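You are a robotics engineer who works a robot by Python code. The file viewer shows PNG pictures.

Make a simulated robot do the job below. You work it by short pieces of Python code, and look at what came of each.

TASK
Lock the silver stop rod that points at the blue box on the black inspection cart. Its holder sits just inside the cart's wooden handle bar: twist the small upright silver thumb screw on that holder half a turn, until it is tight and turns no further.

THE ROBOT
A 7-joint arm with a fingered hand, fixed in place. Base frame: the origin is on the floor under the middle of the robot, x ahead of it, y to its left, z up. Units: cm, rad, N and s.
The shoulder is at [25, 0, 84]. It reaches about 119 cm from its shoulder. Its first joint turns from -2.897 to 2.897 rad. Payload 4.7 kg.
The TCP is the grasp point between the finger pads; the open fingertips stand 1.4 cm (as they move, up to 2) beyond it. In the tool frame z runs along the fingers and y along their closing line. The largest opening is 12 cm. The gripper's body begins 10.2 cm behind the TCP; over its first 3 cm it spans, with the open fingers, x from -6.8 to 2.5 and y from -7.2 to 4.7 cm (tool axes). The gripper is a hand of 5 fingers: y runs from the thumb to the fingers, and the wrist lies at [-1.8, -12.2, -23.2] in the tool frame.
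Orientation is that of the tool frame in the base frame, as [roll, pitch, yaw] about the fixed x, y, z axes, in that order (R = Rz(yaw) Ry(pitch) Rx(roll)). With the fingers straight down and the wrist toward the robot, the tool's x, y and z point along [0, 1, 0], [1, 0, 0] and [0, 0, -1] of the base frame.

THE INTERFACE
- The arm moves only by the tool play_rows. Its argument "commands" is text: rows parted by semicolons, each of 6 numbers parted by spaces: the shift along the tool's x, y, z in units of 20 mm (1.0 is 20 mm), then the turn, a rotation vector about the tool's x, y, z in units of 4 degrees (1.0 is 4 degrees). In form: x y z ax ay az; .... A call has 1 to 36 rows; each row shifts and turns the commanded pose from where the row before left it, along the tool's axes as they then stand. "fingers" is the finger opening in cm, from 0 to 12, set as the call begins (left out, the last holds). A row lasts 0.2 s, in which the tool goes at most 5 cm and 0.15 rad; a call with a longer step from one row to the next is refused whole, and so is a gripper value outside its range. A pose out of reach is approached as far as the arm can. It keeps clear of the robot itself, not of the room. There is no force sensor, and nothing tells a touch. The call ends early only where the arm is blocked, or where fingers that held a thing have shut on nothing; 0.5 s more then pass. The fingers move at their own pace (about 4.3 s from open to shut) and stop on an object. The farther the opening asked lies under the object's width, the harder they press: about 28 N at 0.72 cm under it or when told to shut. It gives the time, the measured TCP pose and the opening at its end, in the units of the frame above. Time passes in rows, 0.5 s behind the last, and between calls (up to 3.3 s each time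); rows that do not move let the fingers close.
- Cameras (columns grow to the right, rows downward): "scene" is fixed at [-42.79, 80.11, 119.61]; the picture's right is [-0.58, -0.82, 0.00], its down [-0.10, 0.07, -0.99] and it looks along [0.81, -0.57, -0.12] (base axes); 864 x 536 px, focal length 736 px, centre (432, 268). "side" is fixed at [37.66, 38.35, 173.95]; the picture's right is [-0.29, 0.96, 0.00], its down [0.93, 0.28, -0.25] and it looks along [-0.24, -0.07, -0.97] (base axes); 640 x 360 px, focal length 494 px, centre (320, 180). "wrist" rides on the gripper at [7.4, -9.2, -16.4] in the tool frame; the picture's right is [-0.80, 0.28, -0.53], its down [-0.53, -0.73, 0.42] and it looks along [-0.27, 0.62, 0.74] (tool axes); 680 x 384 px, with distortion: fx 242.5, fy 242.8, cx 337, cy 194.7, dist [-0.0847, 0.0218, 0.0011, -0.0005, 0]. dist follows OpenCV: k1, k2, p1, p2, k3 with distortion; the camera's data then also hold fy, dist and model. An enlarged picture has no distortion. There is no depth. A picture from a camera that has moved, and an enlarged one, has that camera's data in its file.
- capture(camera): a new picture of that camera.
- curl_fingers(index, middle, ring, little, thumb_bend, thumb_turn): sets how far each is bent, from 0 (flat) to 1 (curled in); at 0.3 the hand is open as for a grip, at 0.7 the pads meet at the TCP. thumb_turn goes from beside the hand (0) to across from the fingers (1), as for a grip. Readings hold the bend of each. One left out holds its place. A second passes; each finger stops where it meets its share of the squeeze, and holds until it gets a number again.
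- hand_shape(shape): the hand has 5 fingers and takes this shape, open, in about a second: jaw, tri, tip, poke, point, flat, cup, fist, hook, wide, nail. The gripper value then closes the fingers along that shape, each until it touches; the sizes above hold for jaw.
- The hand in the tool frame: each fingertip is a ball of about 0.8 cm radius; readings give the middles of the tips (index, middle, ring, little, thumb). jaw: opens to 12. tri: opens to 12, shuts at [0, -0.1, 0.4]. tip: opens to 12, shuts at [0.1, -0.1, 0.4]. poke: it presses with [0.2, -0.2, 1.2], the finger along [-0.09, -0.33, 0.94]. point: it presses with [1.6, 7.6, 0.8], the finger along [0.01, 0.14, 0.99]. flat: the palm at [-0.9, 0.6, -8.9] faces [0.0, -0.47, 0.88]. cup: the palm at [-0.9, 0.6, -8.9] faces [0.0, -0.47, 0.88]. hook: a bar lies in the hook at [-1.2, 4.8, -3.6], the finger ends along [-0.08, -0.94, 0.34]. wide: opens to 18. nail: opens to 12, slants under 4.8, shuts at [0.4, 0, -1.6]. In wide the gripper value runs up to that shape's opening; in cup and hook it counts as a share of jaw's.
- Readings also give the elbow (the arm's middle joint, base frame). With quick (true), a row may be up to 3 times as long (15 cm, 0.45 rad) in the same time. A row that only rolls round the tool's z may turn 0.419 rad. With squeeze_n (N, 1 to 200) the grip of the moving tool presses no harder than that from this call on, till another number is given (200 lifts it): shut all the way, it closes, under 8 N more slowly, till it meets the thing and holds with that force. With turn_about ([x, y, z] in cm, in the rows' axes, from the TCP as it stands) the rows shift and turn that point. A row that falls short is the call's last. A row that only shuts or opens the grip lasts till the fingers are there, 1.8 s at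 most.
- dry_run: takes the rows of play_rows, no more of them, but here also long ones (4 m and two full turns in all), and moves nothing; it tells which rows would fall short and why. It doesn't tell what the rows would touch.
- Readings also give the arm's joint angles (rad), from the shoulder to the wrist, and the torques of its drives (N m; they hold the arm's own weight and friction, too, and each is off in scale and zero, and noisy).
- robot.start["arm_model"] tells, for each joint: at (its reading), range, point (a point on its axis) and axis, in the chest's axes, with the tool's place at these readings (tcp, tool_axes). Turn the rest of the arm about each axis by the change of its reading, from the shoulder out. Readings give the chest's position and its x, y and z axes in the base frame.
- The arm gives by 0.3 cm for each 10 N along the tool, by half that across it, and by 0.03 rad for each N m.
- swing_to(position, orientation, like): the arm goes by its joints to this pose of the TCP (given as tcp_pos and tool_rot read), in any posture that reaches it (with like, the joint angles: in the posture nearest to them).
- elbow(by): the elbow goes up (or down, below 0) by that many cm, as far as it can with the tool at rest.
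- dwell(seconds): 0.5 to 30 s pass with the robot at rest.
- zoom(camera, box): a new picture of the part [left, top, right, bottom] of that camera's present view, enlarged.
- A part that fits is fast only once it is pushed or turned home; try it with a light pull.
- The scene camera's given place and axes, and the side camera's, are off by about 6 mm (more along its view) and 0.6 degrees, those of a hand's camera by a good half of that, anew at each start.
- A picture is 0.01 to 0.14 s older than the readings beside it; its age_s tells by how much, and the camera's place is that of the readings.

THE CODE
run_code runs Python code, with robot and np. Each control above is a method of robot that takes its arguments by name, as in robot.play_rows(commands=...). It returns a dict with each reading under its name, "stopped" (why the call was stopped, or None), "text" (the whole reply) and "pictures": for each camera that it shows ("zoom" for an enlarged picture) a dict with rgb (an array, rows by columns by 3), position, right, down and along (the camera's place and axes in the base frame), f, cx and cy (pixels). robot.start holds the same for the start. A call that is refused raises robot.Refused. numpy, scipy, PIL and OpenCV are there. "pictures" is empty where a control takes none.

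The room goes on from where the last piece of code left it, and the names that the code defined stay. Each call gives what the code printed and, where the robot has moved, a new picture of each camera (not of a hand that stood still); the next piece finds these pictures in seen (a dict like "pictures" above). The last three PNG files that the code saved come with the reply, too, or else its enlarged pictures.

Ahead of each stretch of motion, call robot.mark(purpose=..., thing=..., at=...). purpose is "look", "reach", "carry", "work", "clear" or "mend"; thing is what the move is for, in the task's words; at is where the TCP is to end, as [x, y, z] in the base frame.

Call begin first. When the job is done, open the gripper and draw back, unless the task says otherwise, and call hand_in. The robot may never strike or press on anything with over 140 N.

Request:
begin()

```text
The code runs in /workdir/runs/start0.
time_s: 0.0
tcp_pos: [1.87, 51.25, 111.28]
tool_rot: [3.141, 0.001, 1.571]
finger_gap: 11.97
shape: jaw
bend: [0.3, 0.3, 0.3, 0.3, 0.3, 0.97]
fingertips: [[0.6, 6.77, 0.41], [-1.31, 6.78, 0.52], [-3.28, 6.89, 0.02], [-5.12, 6.64, -2.2], [0.06, -6.92, 0.27]]
joint angles: [-2.194, 0.295, -0.028, 1.292, -0.552, 1.939, 2.084]
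joint torques: [1.09, -26.88, -19.23, -14.03, -1.02, 0.7, 0.07]
elbow: [14.58, 14.2, 129.91]
chest position: [25.01, 0.09, 83.98]
chest axes: [[1.0, 0.0004, 0.0], [-0.0004, 1.0, -0.0001], [0.0, 0.0001, 1.0]]
at 0 s; pictures: scene, wrist, side
```

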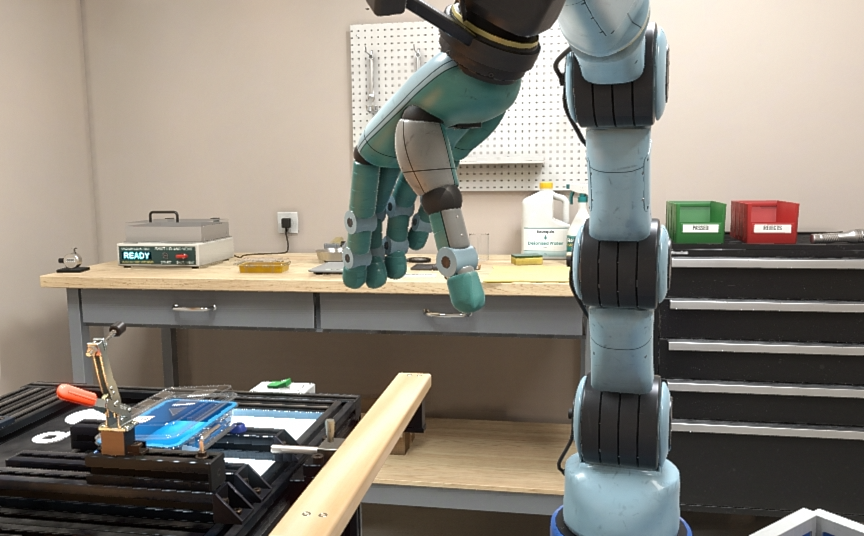

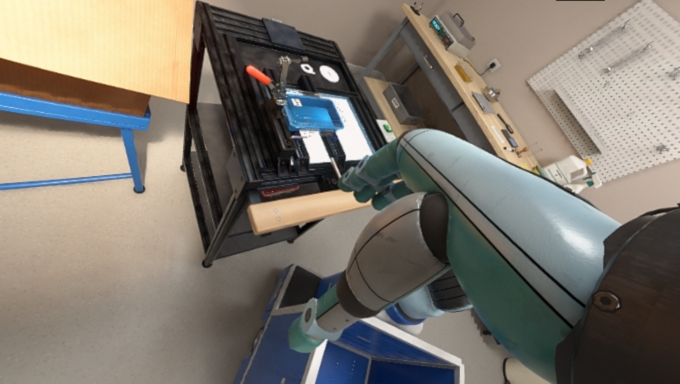

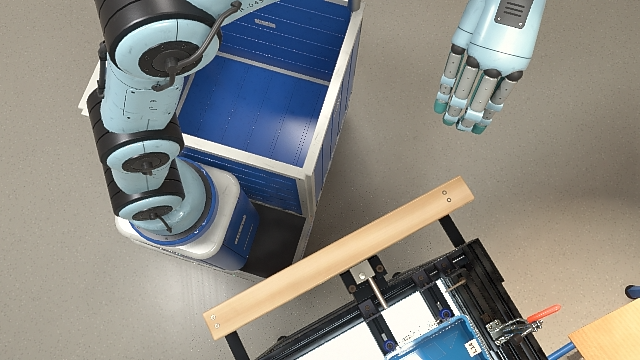

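```python
from PIL import Image
print(robot.start.keys())
print(robot.start['arm_model'])
for k,v in robot.start['pictures'].items():
    print(k,{a:b for a,b in v.items() if a!='rgb'})
z1=robot.zoom(camera='scene',box=[260,390,404,480])['pictures']['zoom']
z2=robot.zoom(camera='side',box=[320,245,426,315])['pictures']['zoom']
z3=robot.zoom(camera='wrist',box=[280,130,400,210])['pictures']['zoom']
for i,z in enumerate([z1,z2,z3]):
    print({a:b for a,b in z.items() if a!='rgb'},z['rgb'].shape)
    Image.fromarray(z['rgb']).save(f'z{i}.png')
```

```text
dict_keys(['stopped', 'text', 'time_s', 'tcp_pos', 'tool_rot', 'finger_gap', 'shape', 'bend', 'fingertips', 'joint angles', 'joint torques', 'elbow', 'chest position', 'chest axes', 'pictures', 'arm_model'])
{'at': [-2.19301, 0.29479, -0.02827, 1.29137, -0.55205, 1.93976, 2.08357], 'range': [[-2.86234, 2.86234], [-1.46608, 2.05949], [-0.45379, 1.65806], [0.03491, 2.56563], [-2.86234, 2.86234], [-2.00713, 2.00713], [-3.00197, 3.00197]], 'point': [[0.0, -0.01, -15.99], [0.0, -0.01, 0.01], [-4.13, 5.74, 23.34], [-10.27, 14.29, 45.74], [-18.3, 25.48, 50.17], [-35.44, 49.37, 50.55], [-31.23, 49.38, 44.96]], 'axis': [[0.0, 0.0001, -1.0], [-0.8125, -0.5829, -0.0001], [-0.8125, -0.5829, -0.0001], [-0.8125, -0.5829, -0.0001], [-0.5828, 0.8125, 0.0129], [-0.6958, -0.4908, -0.5245], [0.6018, 0.0004, -0.7987]], 'slides': [False, False, False, False, False, False, False], 'tcp': [-23.2, 51.17, 27.32], 'tool_axes': [[-0.0004, 1.0, 0.0002], [1.0, 0.0004, -0.0001], [-0.0001, 0.0002, -1.0]]}
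scene {'position': array([-42.79,  80.11, 119.61]), 'right': array([-0.5773, -0.8166,  0.    ]), 'down': array([-0.1017,  0.0719, -0.9922]), 'along': array([ 0.8102, -0.5728, -0.1246]), 'f': 736.3, 'cx': 432.0, 'cy': 268.0, 'age_s': 0.027}
wrist {'position': array([ -7.51,  58.67, 127.84]), 'right': array([ 0.28  , -0.8026,  0.5268]), 'down': array([-0.7326, -0.5332, -0.423 ]), 'along': array([ 0.6204, -0.2674, -0.7372]), 'f': 242.5, 'cx': 337.0, 'cy': 194.7, 'fy': 242.8, 'dist': array([-0.0847,  0.0218,  0.0011, -0.0005,  0.    ]), 'model': 'radial', 'age_s': 0.037}
side {'position': array([ 37.66,  38.35, 173.95]), 'right': array([-0.2912,  0.9567,  0.    ]), 'down': array([ 0.9252,  0.2817, -0.2543]), 'along': array([-0.2433, -0.0741, -0.9671]), 'f': 494.5, 'cx': 320.0, 'cy': 180.0, 'age_s': 0.049}
{'position': array([-42.79,  80.11, 119.61]), 'right': array([-0.5773, -0.8166,  0.    ]), 'down': array([-0.1017,  0.0719, -0.9922]), 'along': array([ 0.8102, -0.5728, -0.1246]), 'f': 4385.2, 'cx': 1027.6, 'cy': -726.6, 'age_s': 0.027} (536, 864, 3)
{'position': array([ 37.66,  38.35, 173.95]), 'right': array([-0.2912,  0.9567,  0.    ]), 'down': array([ 0.9252,  0.2817, -0.2543]), 'along': array([-0.2433, -0.0741, -0.9671]), 'f': 2543.4, 'cx': 47.4, 'cy': -334.3, 'age_s': 0.049} (360, 640, 3)
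{'position': array([ -7.51,  58.67, 127.84]), 'right': array([ 0.28  , -0.8026,  0.5268]), 'down': array([-0.7326, -0.5332, -0.423 ]), 'along': array([ 0.6204, -0.2674, -0.7372]), 'f': 1155.0, 'cx': 325.3, 'cy': 311.7, 'age_s': 0.037} (385, 680, 3)
at 0 s; pictures: z0.png, z1.png, z2.png
```

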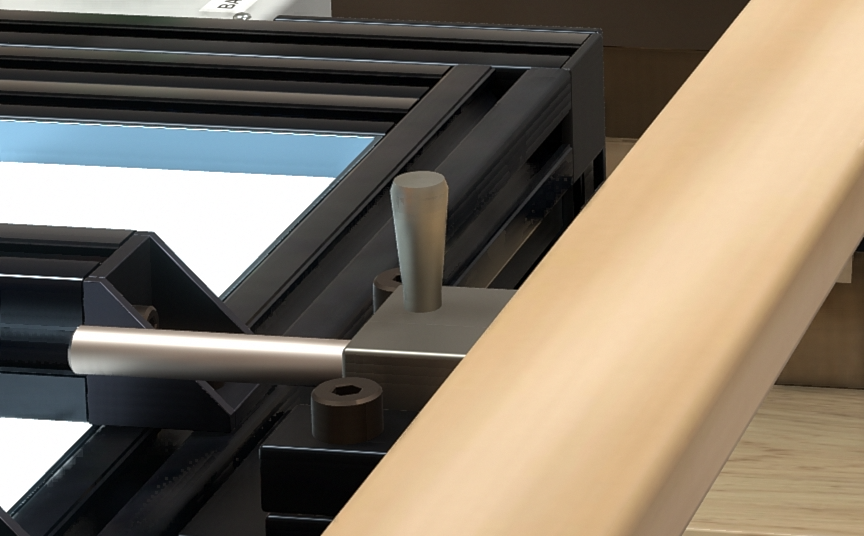

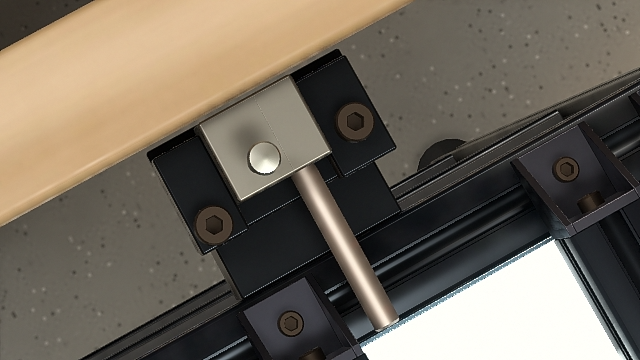

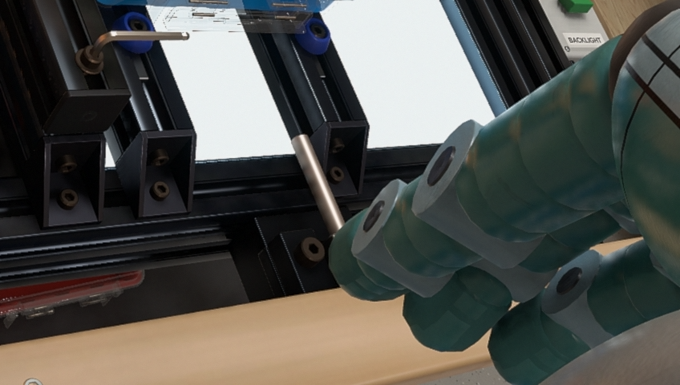

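```python
import cv2
from scipy.spatial.transform import Rotation as Rot
np.set_printoptions(precision=3,suppress=True,linewidth=150)
def ray(p,uv):
    u,v=uv
    if 'dist' in p and p.get('dist') is not None:
        K=np.array([[p['f'],0,p['cx']],[0,p.get('fy',p['f']),p['cy']],[0,0,1]])
        x,y=cv2.undistortPoints(np.array([[[u,v]]],float),K,np.array(p['dist'],float))[0,0]
    else:
        x=(u-p['cx'])/p['f'];y=(v-p['cy'])/p['f']
    d=np.array(p['right'])*x+np.array(p['down'])*y+np.array(p['along'])
    return np.array(p['position'],float),d/np.linalg.norm(d)
def tri(*rs):
    A=np.zeros((3,3));b=np.zeros(3)
    for o,d in rs:
        M=np.eye(3)-np.outer(d,d);A+=M;b+=M@o
    X=np.linalg.solve(A,b)
    return X,[round(float(np.linalg.norm(np.cross(X-o,d))),2) for o,d in rs]
def onz(r,z):
    o,d=r;return o+d*(z-o[2])/d[2]
def proj(p,X):
    d=np.array(X)-p['position'];x=d@p['right']/(d@p['along']);y=d@p['down']/(d@p['along'])
    if p.get('dist') is not None:
        k1,k2,p1,p2,k3=p['dist'];r2=x*x+y*y;s=1+k1*r2+k2*r2*r2
        x,y=x*s+2*p1*x*y+p2*(r2+2*x*x),y*s+p1*(r2+2*y*y)+2*p2*x*y
    return np.array([p['cx']+p['f']*x,p['cy']+p.get('fy',p['f'])*y])
print('top',tri(ray(z1,(420,180)),ray(z2,(264,157))))
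print('rod end',tri(ray(z1,(74,350)),ray(z2,(388,324)),ray(z3,(299,138))))
print('bolt',tri(ray(z1,(347,390)),ray(z2,(355,121)),ray(z3,(313,249))))
print('block corner',tri(ray(z1,(345,349)),ray(z2,(331,152))))
S=robot.start['pictures']
print('bar end far',tri(ray(S['scene'],(399,373)),ray(S['side'],(214,339))),tri(ray(S['scene'],(431,374)),ray(S['side'],(203,314))))
print('bar screws',tri(ray(S['scene'],(307,514)),ray(S['side'],(448.5,200))),tri(ray(S['scene'],(322,514)),ray(S['side'],(444.5,193))))
z4=robot.zoom(camera='side',box=[190,160,560,360])['pictures']['zoom']
z5=robot.zoom(camera='scene',box=[0,300,440,536])['pictures']['zoom']
z6=robot.zoom(camera='scene',box=[300,90,540,330])['pictures']['zoom']
```

```text
top (array([30.303, 43.058, 91.94 ]), [0.31, 0.31])
rod end (array([33.993, 48.72 , 88.586]), [0.41, 0.17, 0.27])
bolt (array([28.027, 45.945, 89.009]), [0.46, 0.21, 0.31])
block corner (array([29.275, 45.24 , 89.384]), [0.34, 0.34])
bar end far (array([46.778, 23.114, 90.621]), [0.29, 0.29]) (array([43.525, 19.887, 90.643]), [0.51, 0.51])
bar screws (array([13.46 , 54.013, 90.337]), [0.27, 0.27]) (array([12.48 , 53.051, 90.45 ]), [0.26, 0.26])
at 0 s; pictures: 005_zoom.png, 006_zoom.png, 007_zoom.png
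```

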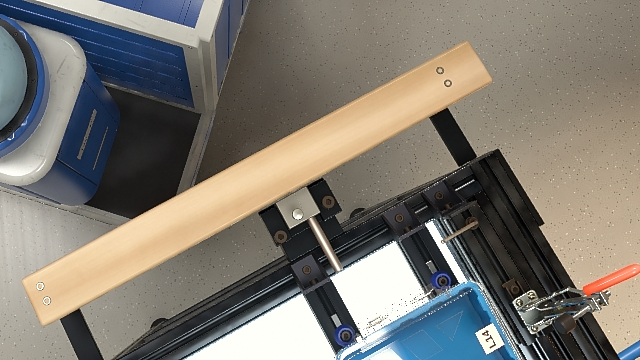

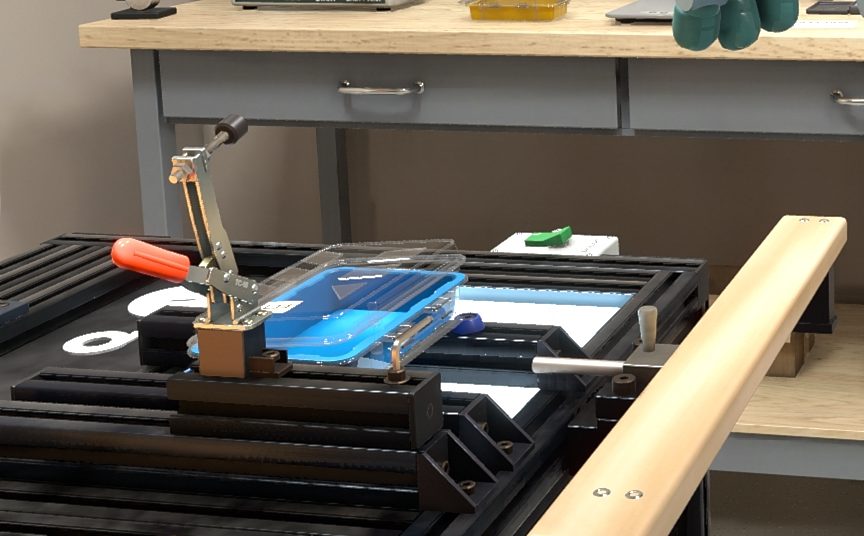

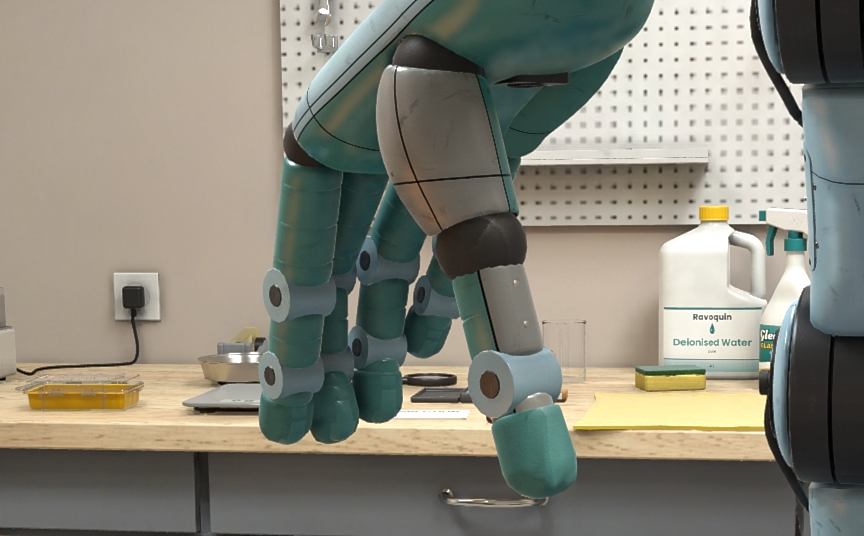

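```python
from scipy.optimize import least_squares
AM=robot.start['arm_model'];CP=np.array(robot.start['chest position']);CA=np.array(robot.start['chest axes']).T
q0=np.array(AM['at']);rng=np.array(AM['range']);PT=np.array(AM['point']);AX=np.array(AM['axis']);AX/=np.linalg.norm(AX,axis=1)[:,None]
def fk(q,pts=False):
    R=np.eye(3);t=np.zeros(3);P=[]
    for i in range(7):
        P.append(CP+CA@(R@PT[i]+t))
        Ri=Rot.from_rotvec(AX[i]*(q[i]-q0[i])).as_matrix()
        t=t+R@(PT[i]-Ri@PT[i]);R=R@Ri
    p=CP+CA@(R@np.array(AM['tcp'])+t);Rt=CA@R@np.array(AM['tool_axes']).T
    return (p,Rt,np.array(P)) if pts else (p,Rt)
def Rd(yaw): return Rot.from_euler('xyz',[np.pi,0,np.radians(yaw)]).as_matrix()
def ik(p,R,qi):
    def f(q):
        a,b=fk(q);return np.r_[a-p,30*Rot.from_matrix(b@R.T).as_rotvec(),0.05*(q-qi)]
    s=least_squares(f,np.clip(qi,rng[:,0]+1e-3,rng[:,1]-1e-3),bounds=(rng[:,0],rng[:,1]))
    return s.x,np.linalg.norm(s.fun[:6])
SC=np.array([30.3,43.06,91.9])
for ys in (range(90,-160,-20),range(90,340,20)):
    q=q0.copy()
    for y in ys:
        q,e=ik(SC,Rd(y),q);print(y,q,round(e,2))
    print()
# bar edges
for uv in [(0,226),(150,148),(410,3)]: print(onz(ray(z2,uv),90.4))
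print(onz(ray(z2,(264,157)),91.9))
print('clamp top',tri(ray(z5,(232,127)),ray(z3 if 0 else S['wrist'],(303,60))))
```

```text
90 [-1.737 -0.152  0.205  2.02  -0.671  1.269  2.01 ] 0.0
70 [-1.719 -0.064  0.197  1.931 -0.562  1.444  2.248] 0.0
50 [-1.676  0.016  0.188  1.849 -0.431  1.585  2.479] 0.0
30 [-1.615  0.079  0.178  1.781 -0.283  1.688  2.715] 0.0
10 [-1.545  0.122  0.169  1.735 -0.122  1.75   2.959] 0.0
-10 [-1.403  0.304 -0.172  1.905  0.04   1.748  3.002] 5.13
-30 [-1.244  0.283 -0.173  1.969  0.213  1.692  3.002] 11.12
-50 [-1.085  0.238 -0.173  2.111  0.425  1.565  3.002] 16.37
-70 [-0.958  0.191 -0.173  2.314  0.698  1.375  3.002] 20.31
-90 [-0.924  0.158 -0.173  2.535  1.072  1.137  3.002] 22.52
-110 [-1.031  0.02   0.047  2.566  1.547  0.892  3.002] 23.16
-130 [-1.676 -0.151 -0.173  2.46   2.862 -0.406  2.731] 17.73
-150 [-1.61  -0.172 -0.173  2.47   2.862 -0.36   2.991] 12.63

90 [-1.737 -0.152  0.205  2.02  -0.671  1.269  2.01 ] 0.0
110 [-1.72  -0.24   0.204  2.109 -0.742  1.06   1.744] 0.0
130 [-1.657 -0.312  0.191  2.186 -0.741  0.819  1.409] 0.0
150 [-1.547 -0.347  0.158  2.248 -0.563  0.571  0.9  ] 0.0
170 [-1.411 -0.36   0.161  2.255 -0.021  0.439  0.031] 0.0
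190 [-1.285 -0.383  0.265  2.169  0.527  0.56  -0.835] 0.0
210 [-1.199 -0.337  0.307  2.085  0.724  0.788 -1.341] 0.0
230 [-1.161 -0.255  0.316  1.998  0.746  1.017 -1.667] 0.0
250 [-1.164 -0.164  0.312  1.908  0.694  1.222 -1.92 ] 0.0
270 [-1.197 -0.078  0.302  1.822  0.605  1.4   -2.144] 0.0
290 [-1.25  -0.005  0.29   1.746  0.492  1.55  -2.363] 0.0
310 [-1.317  0.05   0.28   1.689  0.359  1.667 -2.588] 0.0
330 [-1.391  0.081  0.273  1.656  0.208  1.744 -2.826] 0.0

[34.879 35.911 90.4  ]
[31.11  39.824 90.4  ]
[24.126 46.669 90.4  ]
[30.443 43.339 91.9  ]
clamp top (array([ 32.004,  64.609, 105.089]), [0.16, 0.16])
at 0 s; pictures: none, as the robot has not moved
```

```python
def zavg(cam,box,n=4):
    ps=[robot.zoom(camera=cam,box=box)['pictures']['zoom'] for _ in range(n)]
    p=dict(ps[0]);p['rgb']=np.mean([x['rgb'] for x in ps],0).astype(np.uint8);return p
def crop(p,box,s,name):
    im=Image.fromarray(p['rgb']).crop(box);im.resize((im.width*s,im.height*s),Image.BICUBIC).save(name)
BS=[260,390,404,480];BD=[311,246,417,306]
ref_s=zavg('scene',BS);ref_d=zavg('side',BD)
crop(ref_s,(350,150,500,330),5,'a.png')
c=proj(ref_d,onz(ray(z2,(264,157)),91.9)).astype(int);print(c)
crop(ref_d,(c[0]-60,c[1]-60,c[0]+60,c[1]+60),6,'b.png')
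def rows_from(poses,p0,R0):
    out=[]
    for p,R in poses:
        d=R0.T@(p-p0)/2.0;a=np.degrees(Rot.from_matrix(R0.T@R).as_rotvec())/4
        out.append(' '.join(f'{v:.4f}' for v in np.r_[d,a]));p0,R0=p,R
    return '; '.join(out)
def ease(n,ramp=3):
    w=np.minimum(np.minimum(np.arange(1,n+1),np.arange(n,0,-1))/(ramp+0.0),1.0);return np.cumsum(w)/w.sum()
P0=np.array(robot.start['tcp_pos']);R0=Rot.from_euler('xyz',robot.start['tool_rot']).as_matrix()
PRE=np.array([30.3,43.1,96.5])
poses=[]
for s in ease(20):
    p=P0+(PRE-P0)*s;p[2]=P0[2]+(PRE[2]-P0[2])*s**2.2
    poses.append((p,Rd(90+135*s)))
q=q0.copy()
for p,R in poses:
    q,e=ik(p,R,q);print(p,q,round(e,2))
cmd=rows_from(poses,P0,R0)
print(robot.dry_run(commands=cmd)['text'])
```

```text
[308 177]
[  2.396  51.099 111.278] [-2.19   0.271 -0.024  1.32  -0.564  1.908  2.047] 0.0
[  3.449  50.797 111.254] [-2.185  0.226 -0.016  1.372 -0.586  1.845  1.975] 0.0
[  5.029  50.344 111.162] [-2.175  0.159 -0.005  1.449 -0.614  1.749  1.867] 0.0
[  6.608  49.892 110.993] [-2.159  0.093  0.004  1.523 -0.634  1.648  1.757] 0.0
[  8.188  49.439 110.74 ] [-2.137  0.029  0.013  1.594 -0.645  1.545  1.644] 0.0
[  9.767  48.986 110.397] [-2.108 -0.032  0.02   1.662 -0.647  1.437  1.525] 0.0
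[ 11.347  48.533 109.962] [-2.07  -0.091  0.027  1.726 -0.637  1.327  1.395] 0.0
[ 12.926  48.081 109.429] [-2.023 -0.146  0.032  1.786 -0.612  1.215  1.252] 0.0
[ 14.506  47.628 108.798] [-1.966 -0.195  0.037  1.841 -0.566  1.101  1.089] 0.0
[ 16.085  47.175 108.063] [-1.899 -0.238  0.041  1.892 -0.495  0.991  0.899] 0.0
[ 17.664  46.722 107.224] [-1.821 -0.273  0.044  1.937 -0.389  0.89   0.675] 0.0
[ 19.244  46.269 106.278] [-1.734 -0.299  0.049  1.976 -0.245  0.806  0.409] 0.0
[ 20.823  45.817 105.223] [-1.642 -0.317  0.057  2.006 -0.063  0.751  0.103] 0.0
[ 22.403  45.364 104.056] [-1.547 -0.326  0.072  2.026  0.138  0.734 -0.226] 0.0
[ 23.982  44.911 102.777] [-1.455 -0.328  0.093  2.037  0.329  0.756 -0.55 ] 0.0
[ 25.562  44.458 101.384] [-1.369 -0.319  0.117  2.039  0.485  0.808 -0.844] 0.0
[27.141 44.006 99.874] [-1.291 -0.302  0.142  2.036  0.597  0.878 -1.1  ] 0.0
[28.721 43.553 98.246] [-1.224 -0.275  0.165  2.027  0.669  0.956 -1.322] 0.0
[29.774 43.251 97.095] [-1.185 -0.253  0.18   2.019  0.698  1.009 -1.455] 0.0
[30.3 43.1 96.5] [-1.167 -0.241  0.187  2.015  0.707  1.034 -1.517] 0.0
every row is in reach
fingertips at the last pose, as now bent (base frame): [[24.9, 47.4, 96.1], [26.4, 48.8, 96.0], [27.7, 50.3, 96.5], [29.1, 51.4, 98.7], [35.1, 38.2, 96.2]]
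at 0 s; pictures: scene, wrist, side, a.png, b.png
```

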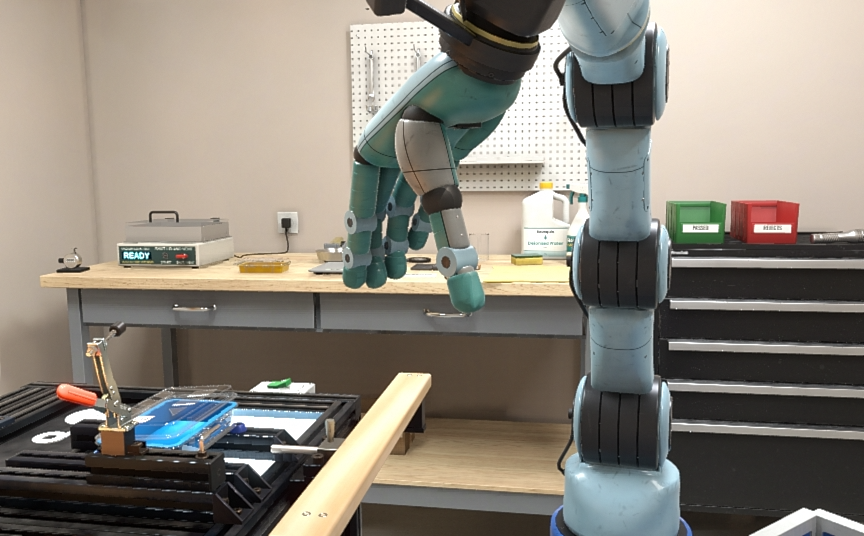

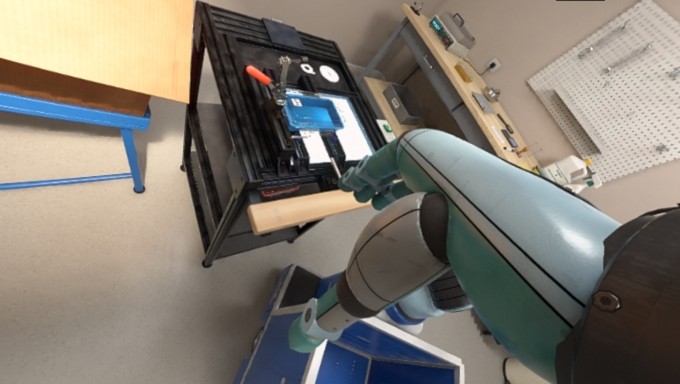

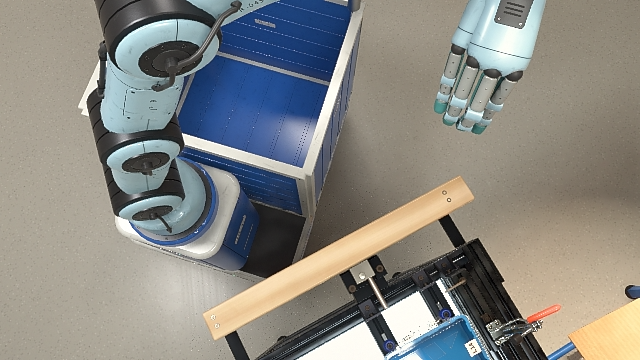

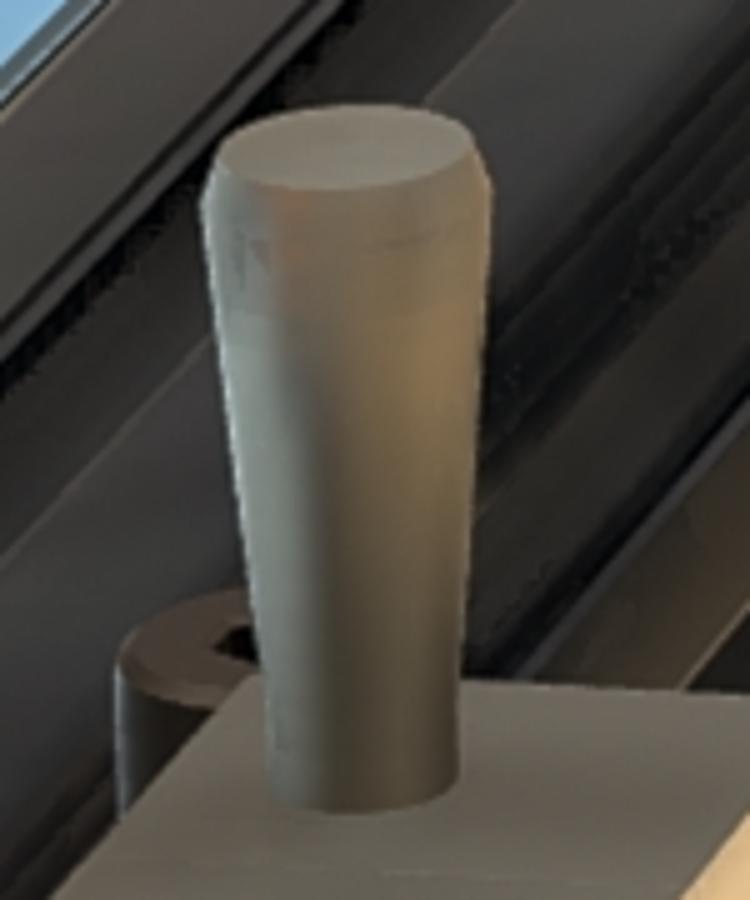

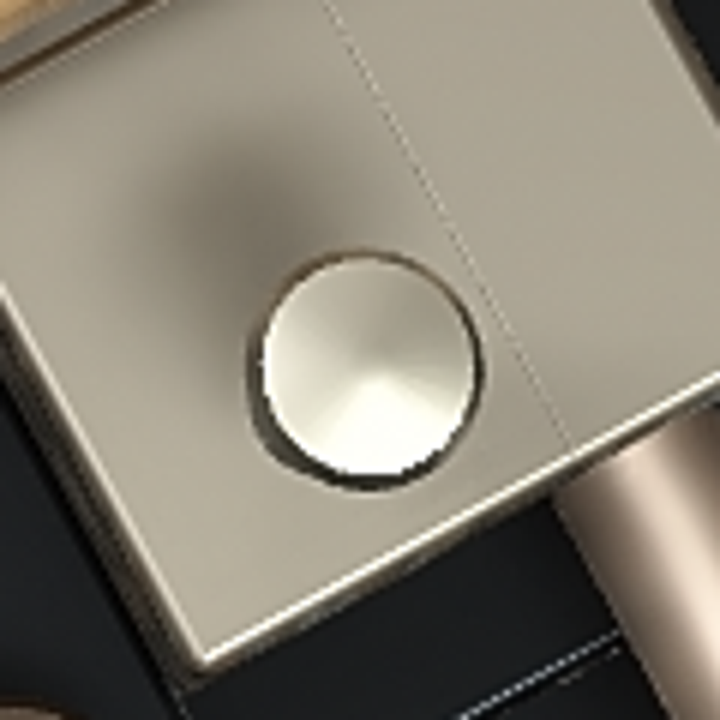

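```python
robot.mark(purpose='reach',thing='silver thumb screw on the stop rod holder',at=[30.3,43.1,91.6])
r=robot.hand_shape(shape='tip');print(r['text'])
r=robot.play_rows(commands=cmd,fingers=3.5);print(r['text'])
Pc,Rc=poses[-1]
```

```text
time_s: 0.9
tcp_pos: [1.88, 51.25, 111.29]
tool_rot: [3.141, 0.001, 1.571]
finger_gap: 11.59
shape: tip
bend: [0.32, 0.9, 0.94, 0.92, 0.31, 0.97]
fingertips: [[0.12, 6.33, 0.54], [-1.09, -0.39, -4.98], [-2.97, -0.77, -6.33], [-4.38, -0.99, -6.73], [-0.01, -6.85, 0.29]]
joint angles: [-2.194, 0.295, -0.028, 1.292, -0.552, 1.941, 2.084]
joint torques: [1.15, -26.99, -19.24, -13.65, -1.1, 0.62, 0.07]
elbow: [14.58, 14.2, 129.91]
chest position: [25.01, 0.08, 83.98]
chest axes: [[1.0, -0.0001, 0.0], [0.0001, 1.0, -0.0001], [0.0, 0.0001, 1.0]]
time_s: 5.6
tcp_pos: [30.22, 43.05, 96.38]
tool_rot: [3.137, 0.0, -2.358]
finger_gap: 3.54
shape: tip
bend: [0.58, 0.93, 0.95, 0.96, 0.58, 1.0]
fingertips: [[-0.02, 2.57, 0.47], [-1.05, -0.38, -5.61], [-2.98, -0.95, -6.64], [-4.38, -0.98, -7.33], [-0.03, -2.74, 0.26]]
joint angles: [-1.168, -0.248, 0.201, 2.011, 0.714, 1.031, -1.518]
joint torques: [0.98, -10.42, -16.04, -15.83, 1.06, 0.08, 0.11]
elbow: [23.91, -2.68, 132.07]
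joints allow a turn about the tool's z of: [0.873, -2.094]
chest position: [25.02, 0.08, 83.98]
chest axes: [[1.0, 0.0, -0.0001], [0.0, 1.0, -0.0001], [0.0001, 0.0001, 1.0]]
at 6 s; pictures: scene, wrist, side
```

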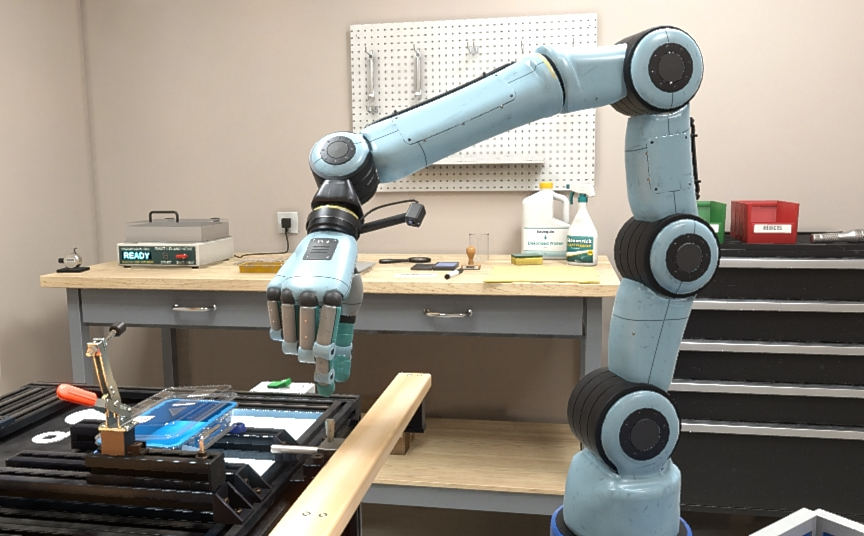

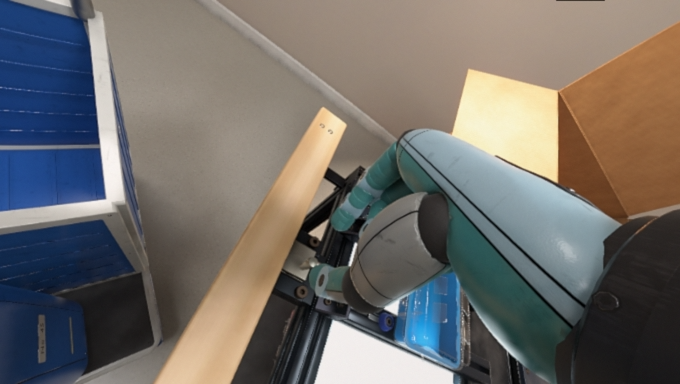

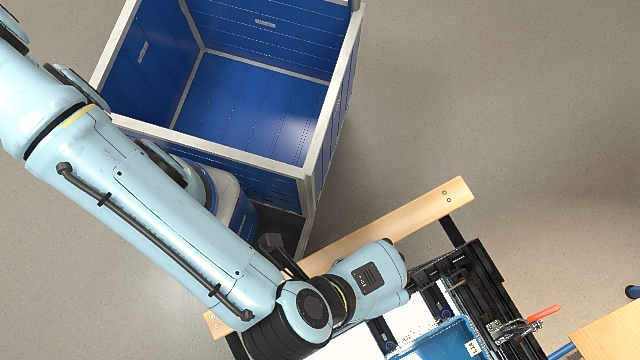

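```python
r1=r
w1=zavg('wrist',[265,205,378,310],2)
s1=zavg('scene',[260,360,404,450],2)
def tips(r):
    R=Rot.from_euler('xyz',r['tool_rot']).as_matrix();return np.array(r['tcp_pos'])+np.array(r['fingertips'])@R.T
T=tips(r)
for p in (w1,s1):
    print({a:b for a,b in p.items() if a!='rgb'},p['rgb'].shape)
    print(proj(p,SC),proj(p,T[0]),proj(p,T[4]))
w1b=zavg('wrist',[260,225,373,289],2)
print(proj(w1b,SC),w1b['f'])
crop(w1,(0,0,w1['rgb'].shape[1],w1['rgb'].shape[0]),2,'a.png')
crop(w1b,(0,0,w1b['rgb'].shape[1],w1b['rgb'].shape[0]),2,'c.png')
Image.fromarray(s1['rgb']).save('b.png')
W1=seen['wrist']
```

```text
{'position': array([ 31.6 ,  31.29, 112.82]), 'right': array([0.375, 0.763, 0.526]), 'down': array([ 0.892, -0.143, -0.429]), 'along': array([-0.252,  0.63 , -0.735]), 'f': 867.5, 'cx': 396.8, 'cy': -36.9, 'age_s': 0.031} (385, 680, 3)
[302.677 193.022] [408.623  61.151] [346.455 259.788]
{'position': array([-42.79,  80.11, 119.61]), 'right': array([-0.577, -0.817,  0.   ]), 'down': array([-0.102,  0.072, -0.992]), 'along': array([ 0.81 , -0.573, -0.125]), 'f': 4385.2, 'cx': 1027.6, 'cy': -547.9, 'age_s': 0.02} (536, 864, 3)
[403.485 361.456] [357.784 197.005] [443.867 109.577]
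[308.625 198.86 ] 1421.9
at 6 s; pictures: a.png, c.png, b.png
```

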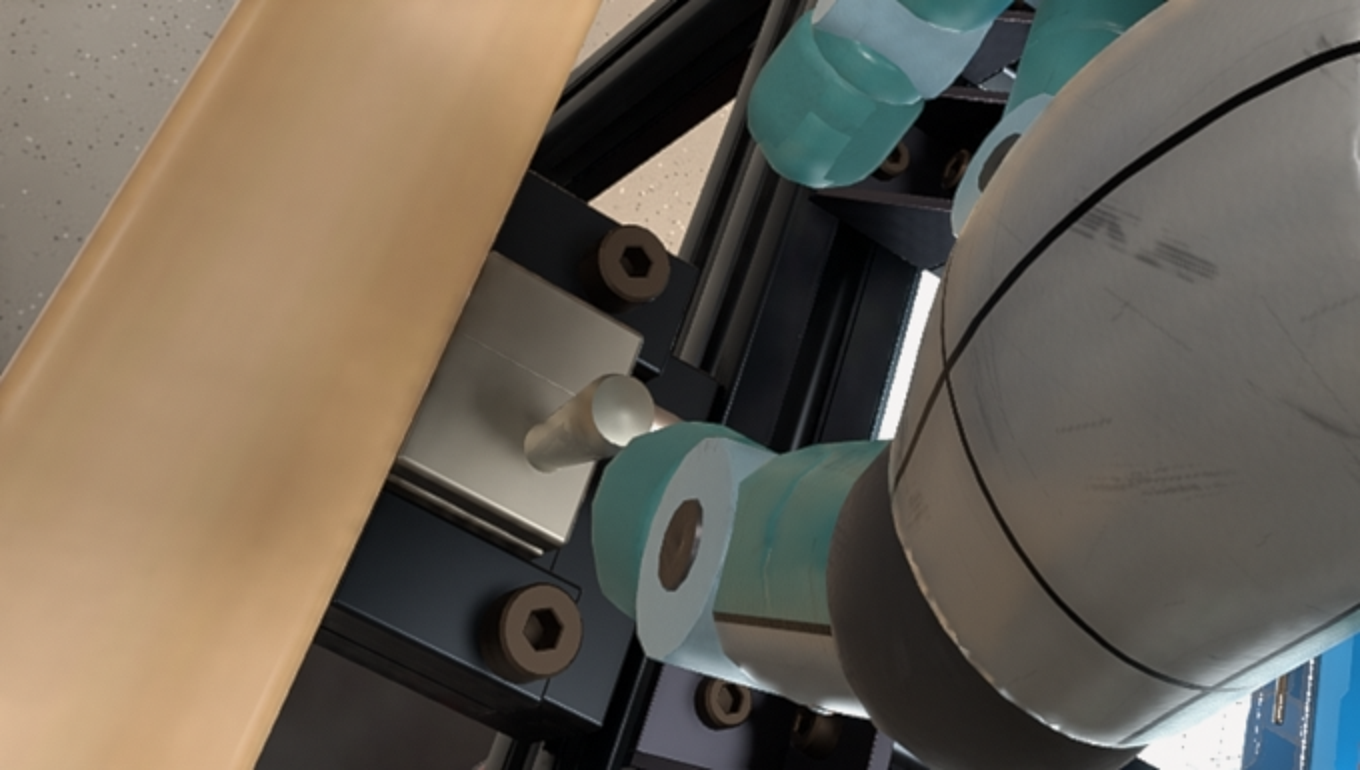

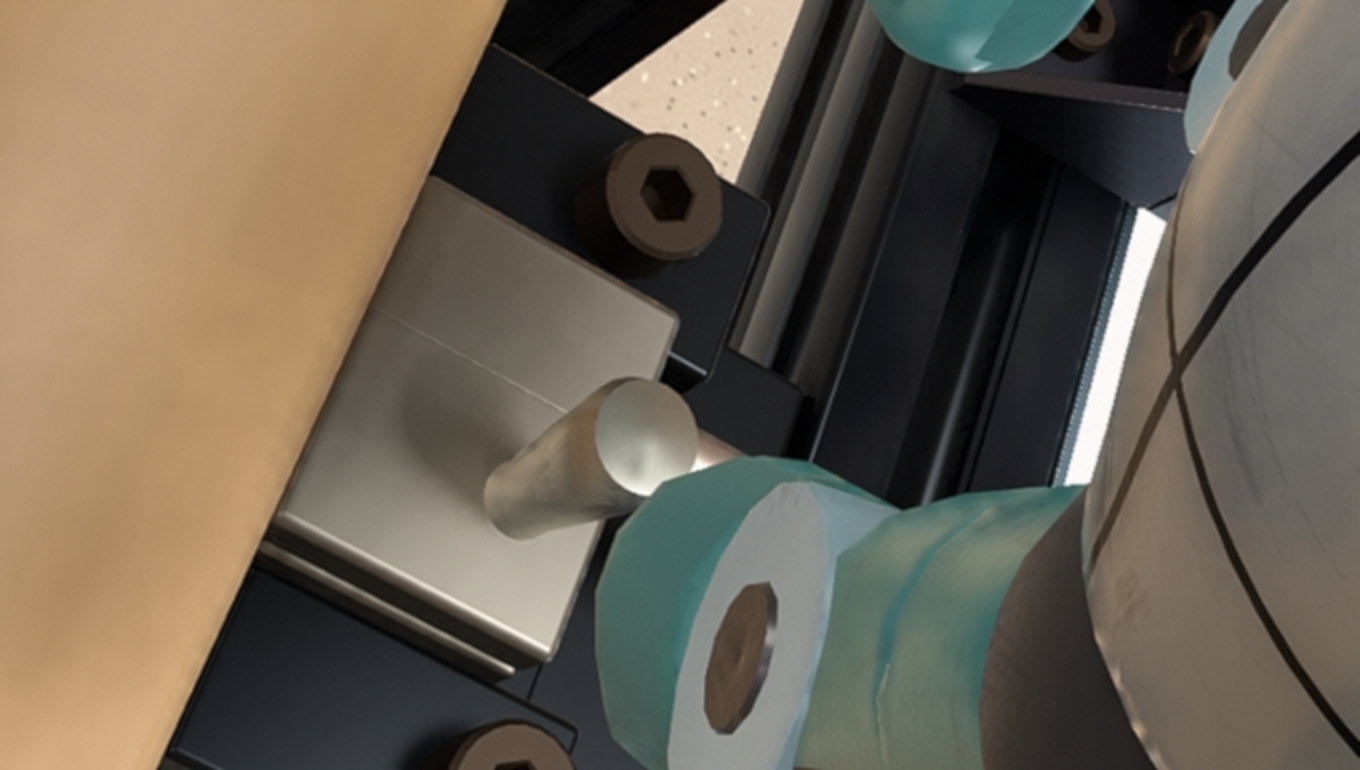

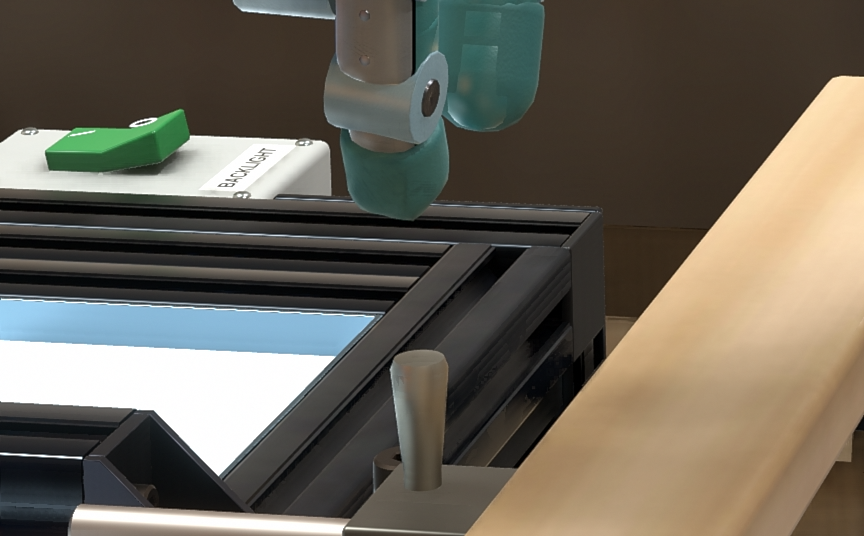

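```python
off=np.array([42,-24])
print('top',tri(ray(s1,np.array([420,358])-off),ray(w1b,(647/2,436/2))))
print('bolt',tri(ray(z1,np.array([347,390])-off),ray(w1b,(665/2,194/2)),ray(z3,(313,249))))
print('bolt wrist only',tri(ray(w1b,(665/2,194/2)),ray(z3,(313,249))))
print('block corner',tri(ray(z1,np.array([345,349])-off),ray(w1b,(679/2,319/2))))
print('bar screws',tri(ray(S['scene'],np.array([307,514])-off/5.96),ray(W1,(330.5,131.5))),tri(ray(S['scene'],np.array([322,514])-off/5.96),ray(W1,(322.5,126))))
for uv in [(600,0),(390,470),(250,768)]:
    X=onz(ray(w1,np.array(uv)/2),90.0);print(X,(X[0]+X[1])*.7071)
print('clamp base',tri(ray(S['scene'],(118,428)),ray(S['side'],(497,330))))
print('clamp handle',tri(ray(S['scene'],(60,390)),ray(S['side'],(559,309))))
```

```text
top (array([30.647, 43.438, 91.47 ]), [0.0, 0.0])
bolt (array([28.379, 46.147, 88.603]), [0.02, 0.05, 0.05])
bolt wrist only (array([28.383, 46.157, 88.574]), [0.05, 0.05])
block corner (array([29.608, 45.612, 88.918]), [0.04, 0.04])
bar screws (array([13.78 , 54.366, 89.989]), [0.12, 0.12]) (array([12.865, 53.323, 90.038]), [0.07, 0.07])
[24.404 46.441 90.   ] 50.09452214257084
[30.228 40.675 90.   ] 50.13555584280255
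[32.906 37.916 90.   ] 50.07849553692572
clamp base (array([32.562, 65.012, 94.874]), [0.13, 0.13])
clamp handle (array([ 27.545,  70.711, 100.975]), [0.23, 0.23])
at 6 s; pictures: none, as the robot has not moved
```

```python
SC=np.array([30.65,43.44,91.47])
G=np.array([30.65,43.44,91.1])
robot.mark(purpose='reach',thing='silver thumb screw on the stop rod holder',at=G.tolist())
Pm=np.array(r['tcp_pos'])
poses=[]
for s in ease(7,2):
    p=Pm+(G-Pm)*s;p[:2]=(Pm+(G-Pm)*min(1,s*2))[:2];poses.append((p,Rc))
r=robot.play_rows(commands=rows_from(poses,Pm,Rc),fingers=2.2);print(r['text'])
def look(sbox=[260,375,404,465],wbox=[275,205,388,269]):
    w=zavg('wrist',wbox,3);s=zavg('scene',sbox,3)
    crop(w,(0,0,w['rgb'].shape[1],w['rgb'].shape[0]),2,'a.png');crop(s,(220,100,620,450),3,'b.png')
    T=tips(r)
    print('wrist x2',2*proj(w,SC),2*proj(w,T[0]),2*proj(w,T[4]))
    print('scene x3',*[3*(proj(s,X)+off-[220,100]) for X in (SC,T[0],T[4])])
    return w,s
w2,s2=look()
```

```text
time_s: 7.7
tcp_pos: [30.67, 43.48, 91.11]
tool_rot: [3.139, -0.002, -2.36]
finger_gap: 2.27
shape: tip
bend: [0.63, 0.93, 0.95, 0.96, 0.62, 1.0]
fingertips: [[-0.01, 1.83, 0.45], [-1.05, -0.38, -5.61], [-3.0, -0.73, -6.5], [-4.38, -0.98, -7.33], [0.05, -1.94, 0.3]]
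joint angles: [-1.162, -0.23, 0.264, 2.053, 0.768, 0.944, -1.621]
joint torques: [1.02, -11.3, -16.29, -14.33, 1.12, 0.14, 0.08]
elbow: [24.56, -0.74, 132.05]
joints allow a turn about the tool's z of: [0.698, -1.92]
chest position: [25.02, 0.08, 83.98]
chest axes: [[1.0, 0.0, -0.0001], [0.0, 1.0, -0.0001], [0.0001, 0.0001, 1.0]]
wrist x2 [747.384 466.46 ] [764.907 286.088] [611.371 746.804]
scene x3 [598.886 506.102] [499.634 727.217] [695.584 507.265]
at 8 s; pictures: scene, wrist, side, a.png, b.png
```

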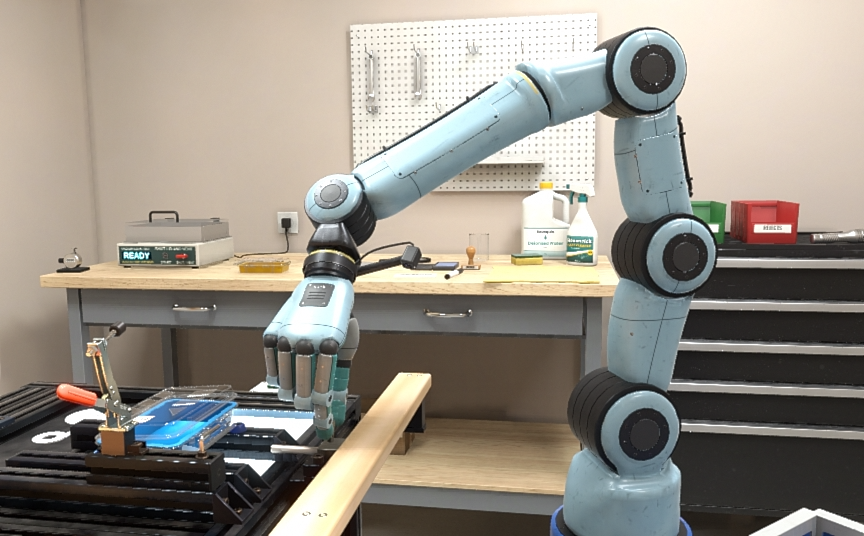

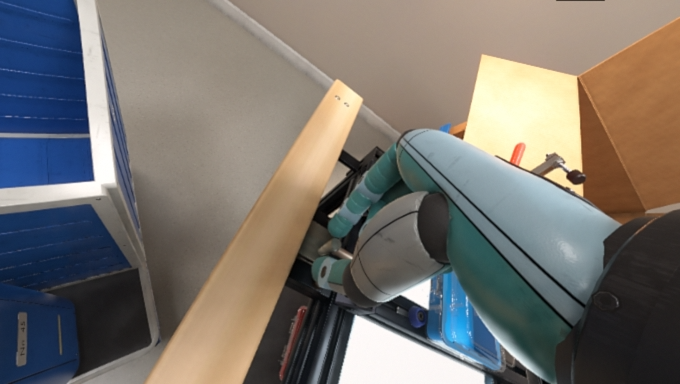

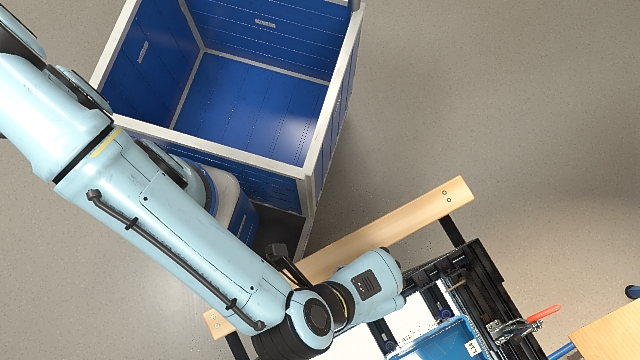

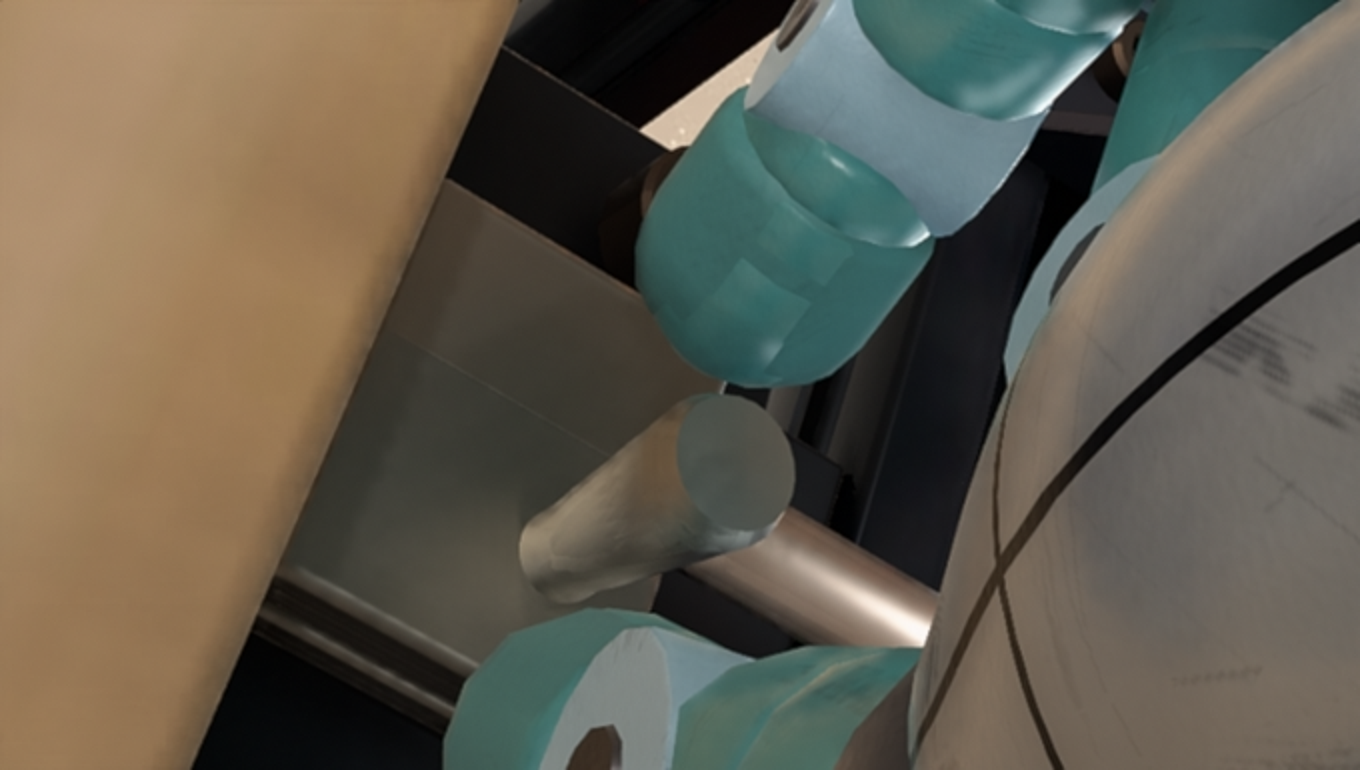

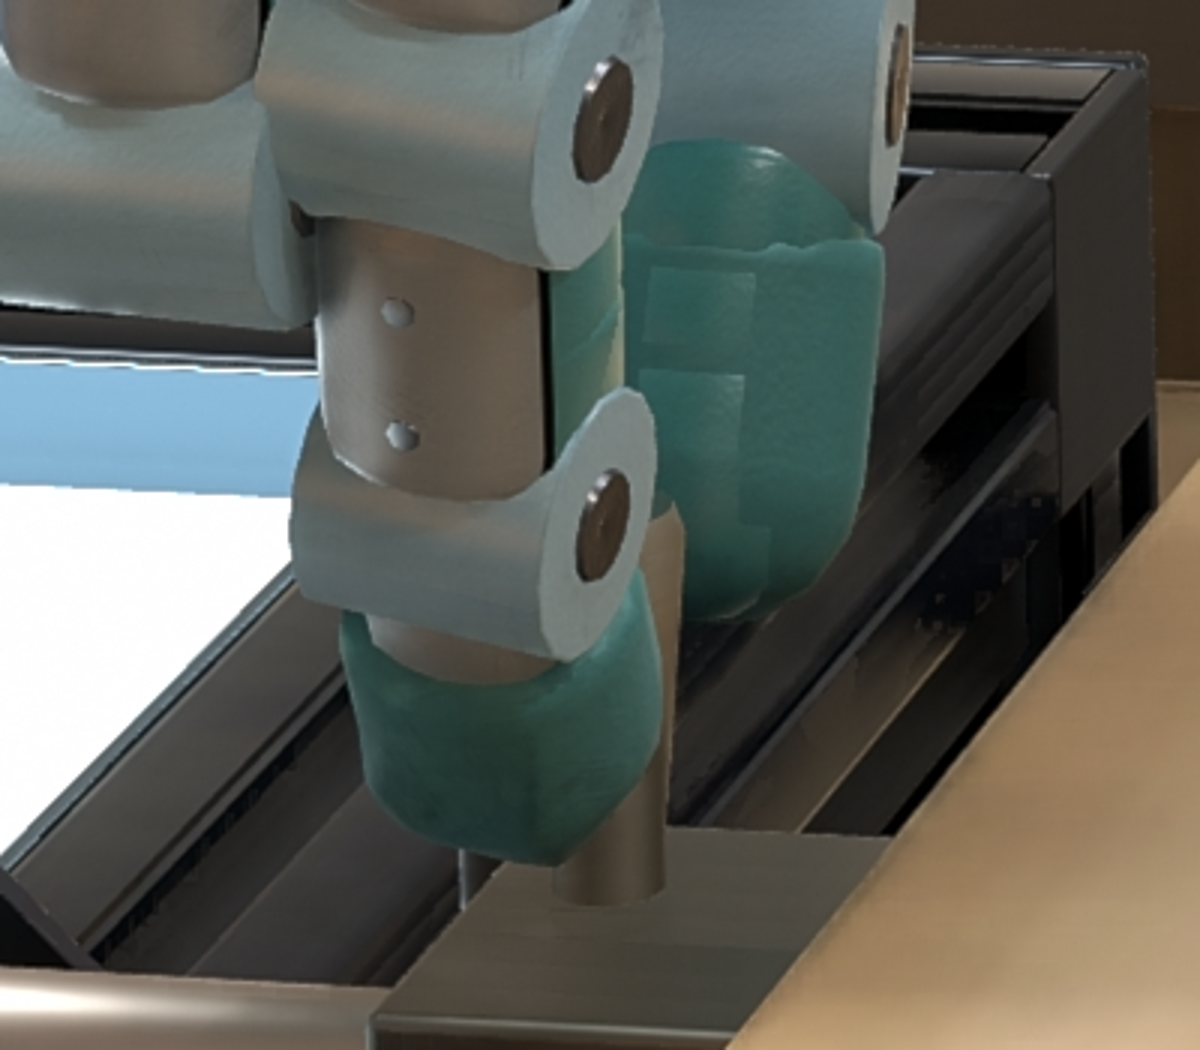

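```python
W2=seen['wrist'];r2=r
print('top',tri(ray(s2,np.array([603/3+220,506/3+100])-off),ray(w2,(736/2,462/2))))
CL=tri(ray(S['scene'],np.array([118,329])-off/5.96),ray(W2,(576,177)));print('clamp tip',CL)
for y in range(225,0,-15):
    cam=G+Rd(y)@np.array([7.4,-9.2,-16.4]);print(y,cam,round(np.linalg.norm(cam-CL[0]),1))
print(robot.dry_run(commands='; '.join(['0 0 0 0 0 1.5']*35))['text'])
zc=robot.zoom(camera='scene',box=[290,200,450,300])['pictures']['zoom']
print(proj(zc,W2['position'])+off*zc['f']/4385, zc['f'])
```

```text
top (array([30.608, 43.403, 91.459]), [0.03, 0.03])
clamp tip (array([ 33.711,  64.827, 104.212]), [0.02, 0.02])
225 [ 31.923  31.702 107.5  ] 33.3
210 [ 28.841  31.773 107.5  ] 33.6
195 [ 25.883  32.638 107.5  ] 33.3
180 [ 23.25  34.24 107.5 ] 32.5
165 [ 21.121  36.469 107.5  ] 31.2
150 [ 19.641  39.173 107.5  ] 29.4
135 [ 18.912  42.167 107.5  ] 27.3
120 [ 18.983  45.249 107.5  ] 24.7
105 [ 19.848  48.207 107.5  ] 21.9
90 [ 21.45  50.84 107.5 ] 18.9
75 [ 23.679  52.969 107.5  ] 15.9
60 [ 26.383  54.449 107.5  ] 13.1
45 [ 29.377  55.178 107.5  ] 11.1
30 [ 32.459  55.107 107.5  ] 10.3
15 [ 35.417  54.242 107.5  ] 11.2
every row is in reach
fingertips at the last pose, as now bent (base frame): [[31.1, 41.7, 90.7], [29.6, 43.6, 96.8], [27.6, 43.5, 97.7], [26.3, 43.3, 98.6], [30.2, 45.4, 90.9]]
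[641.361 381.945] 3946.7
at 8 s; pictures: scene, wrist, side, 036_zoom.png
```

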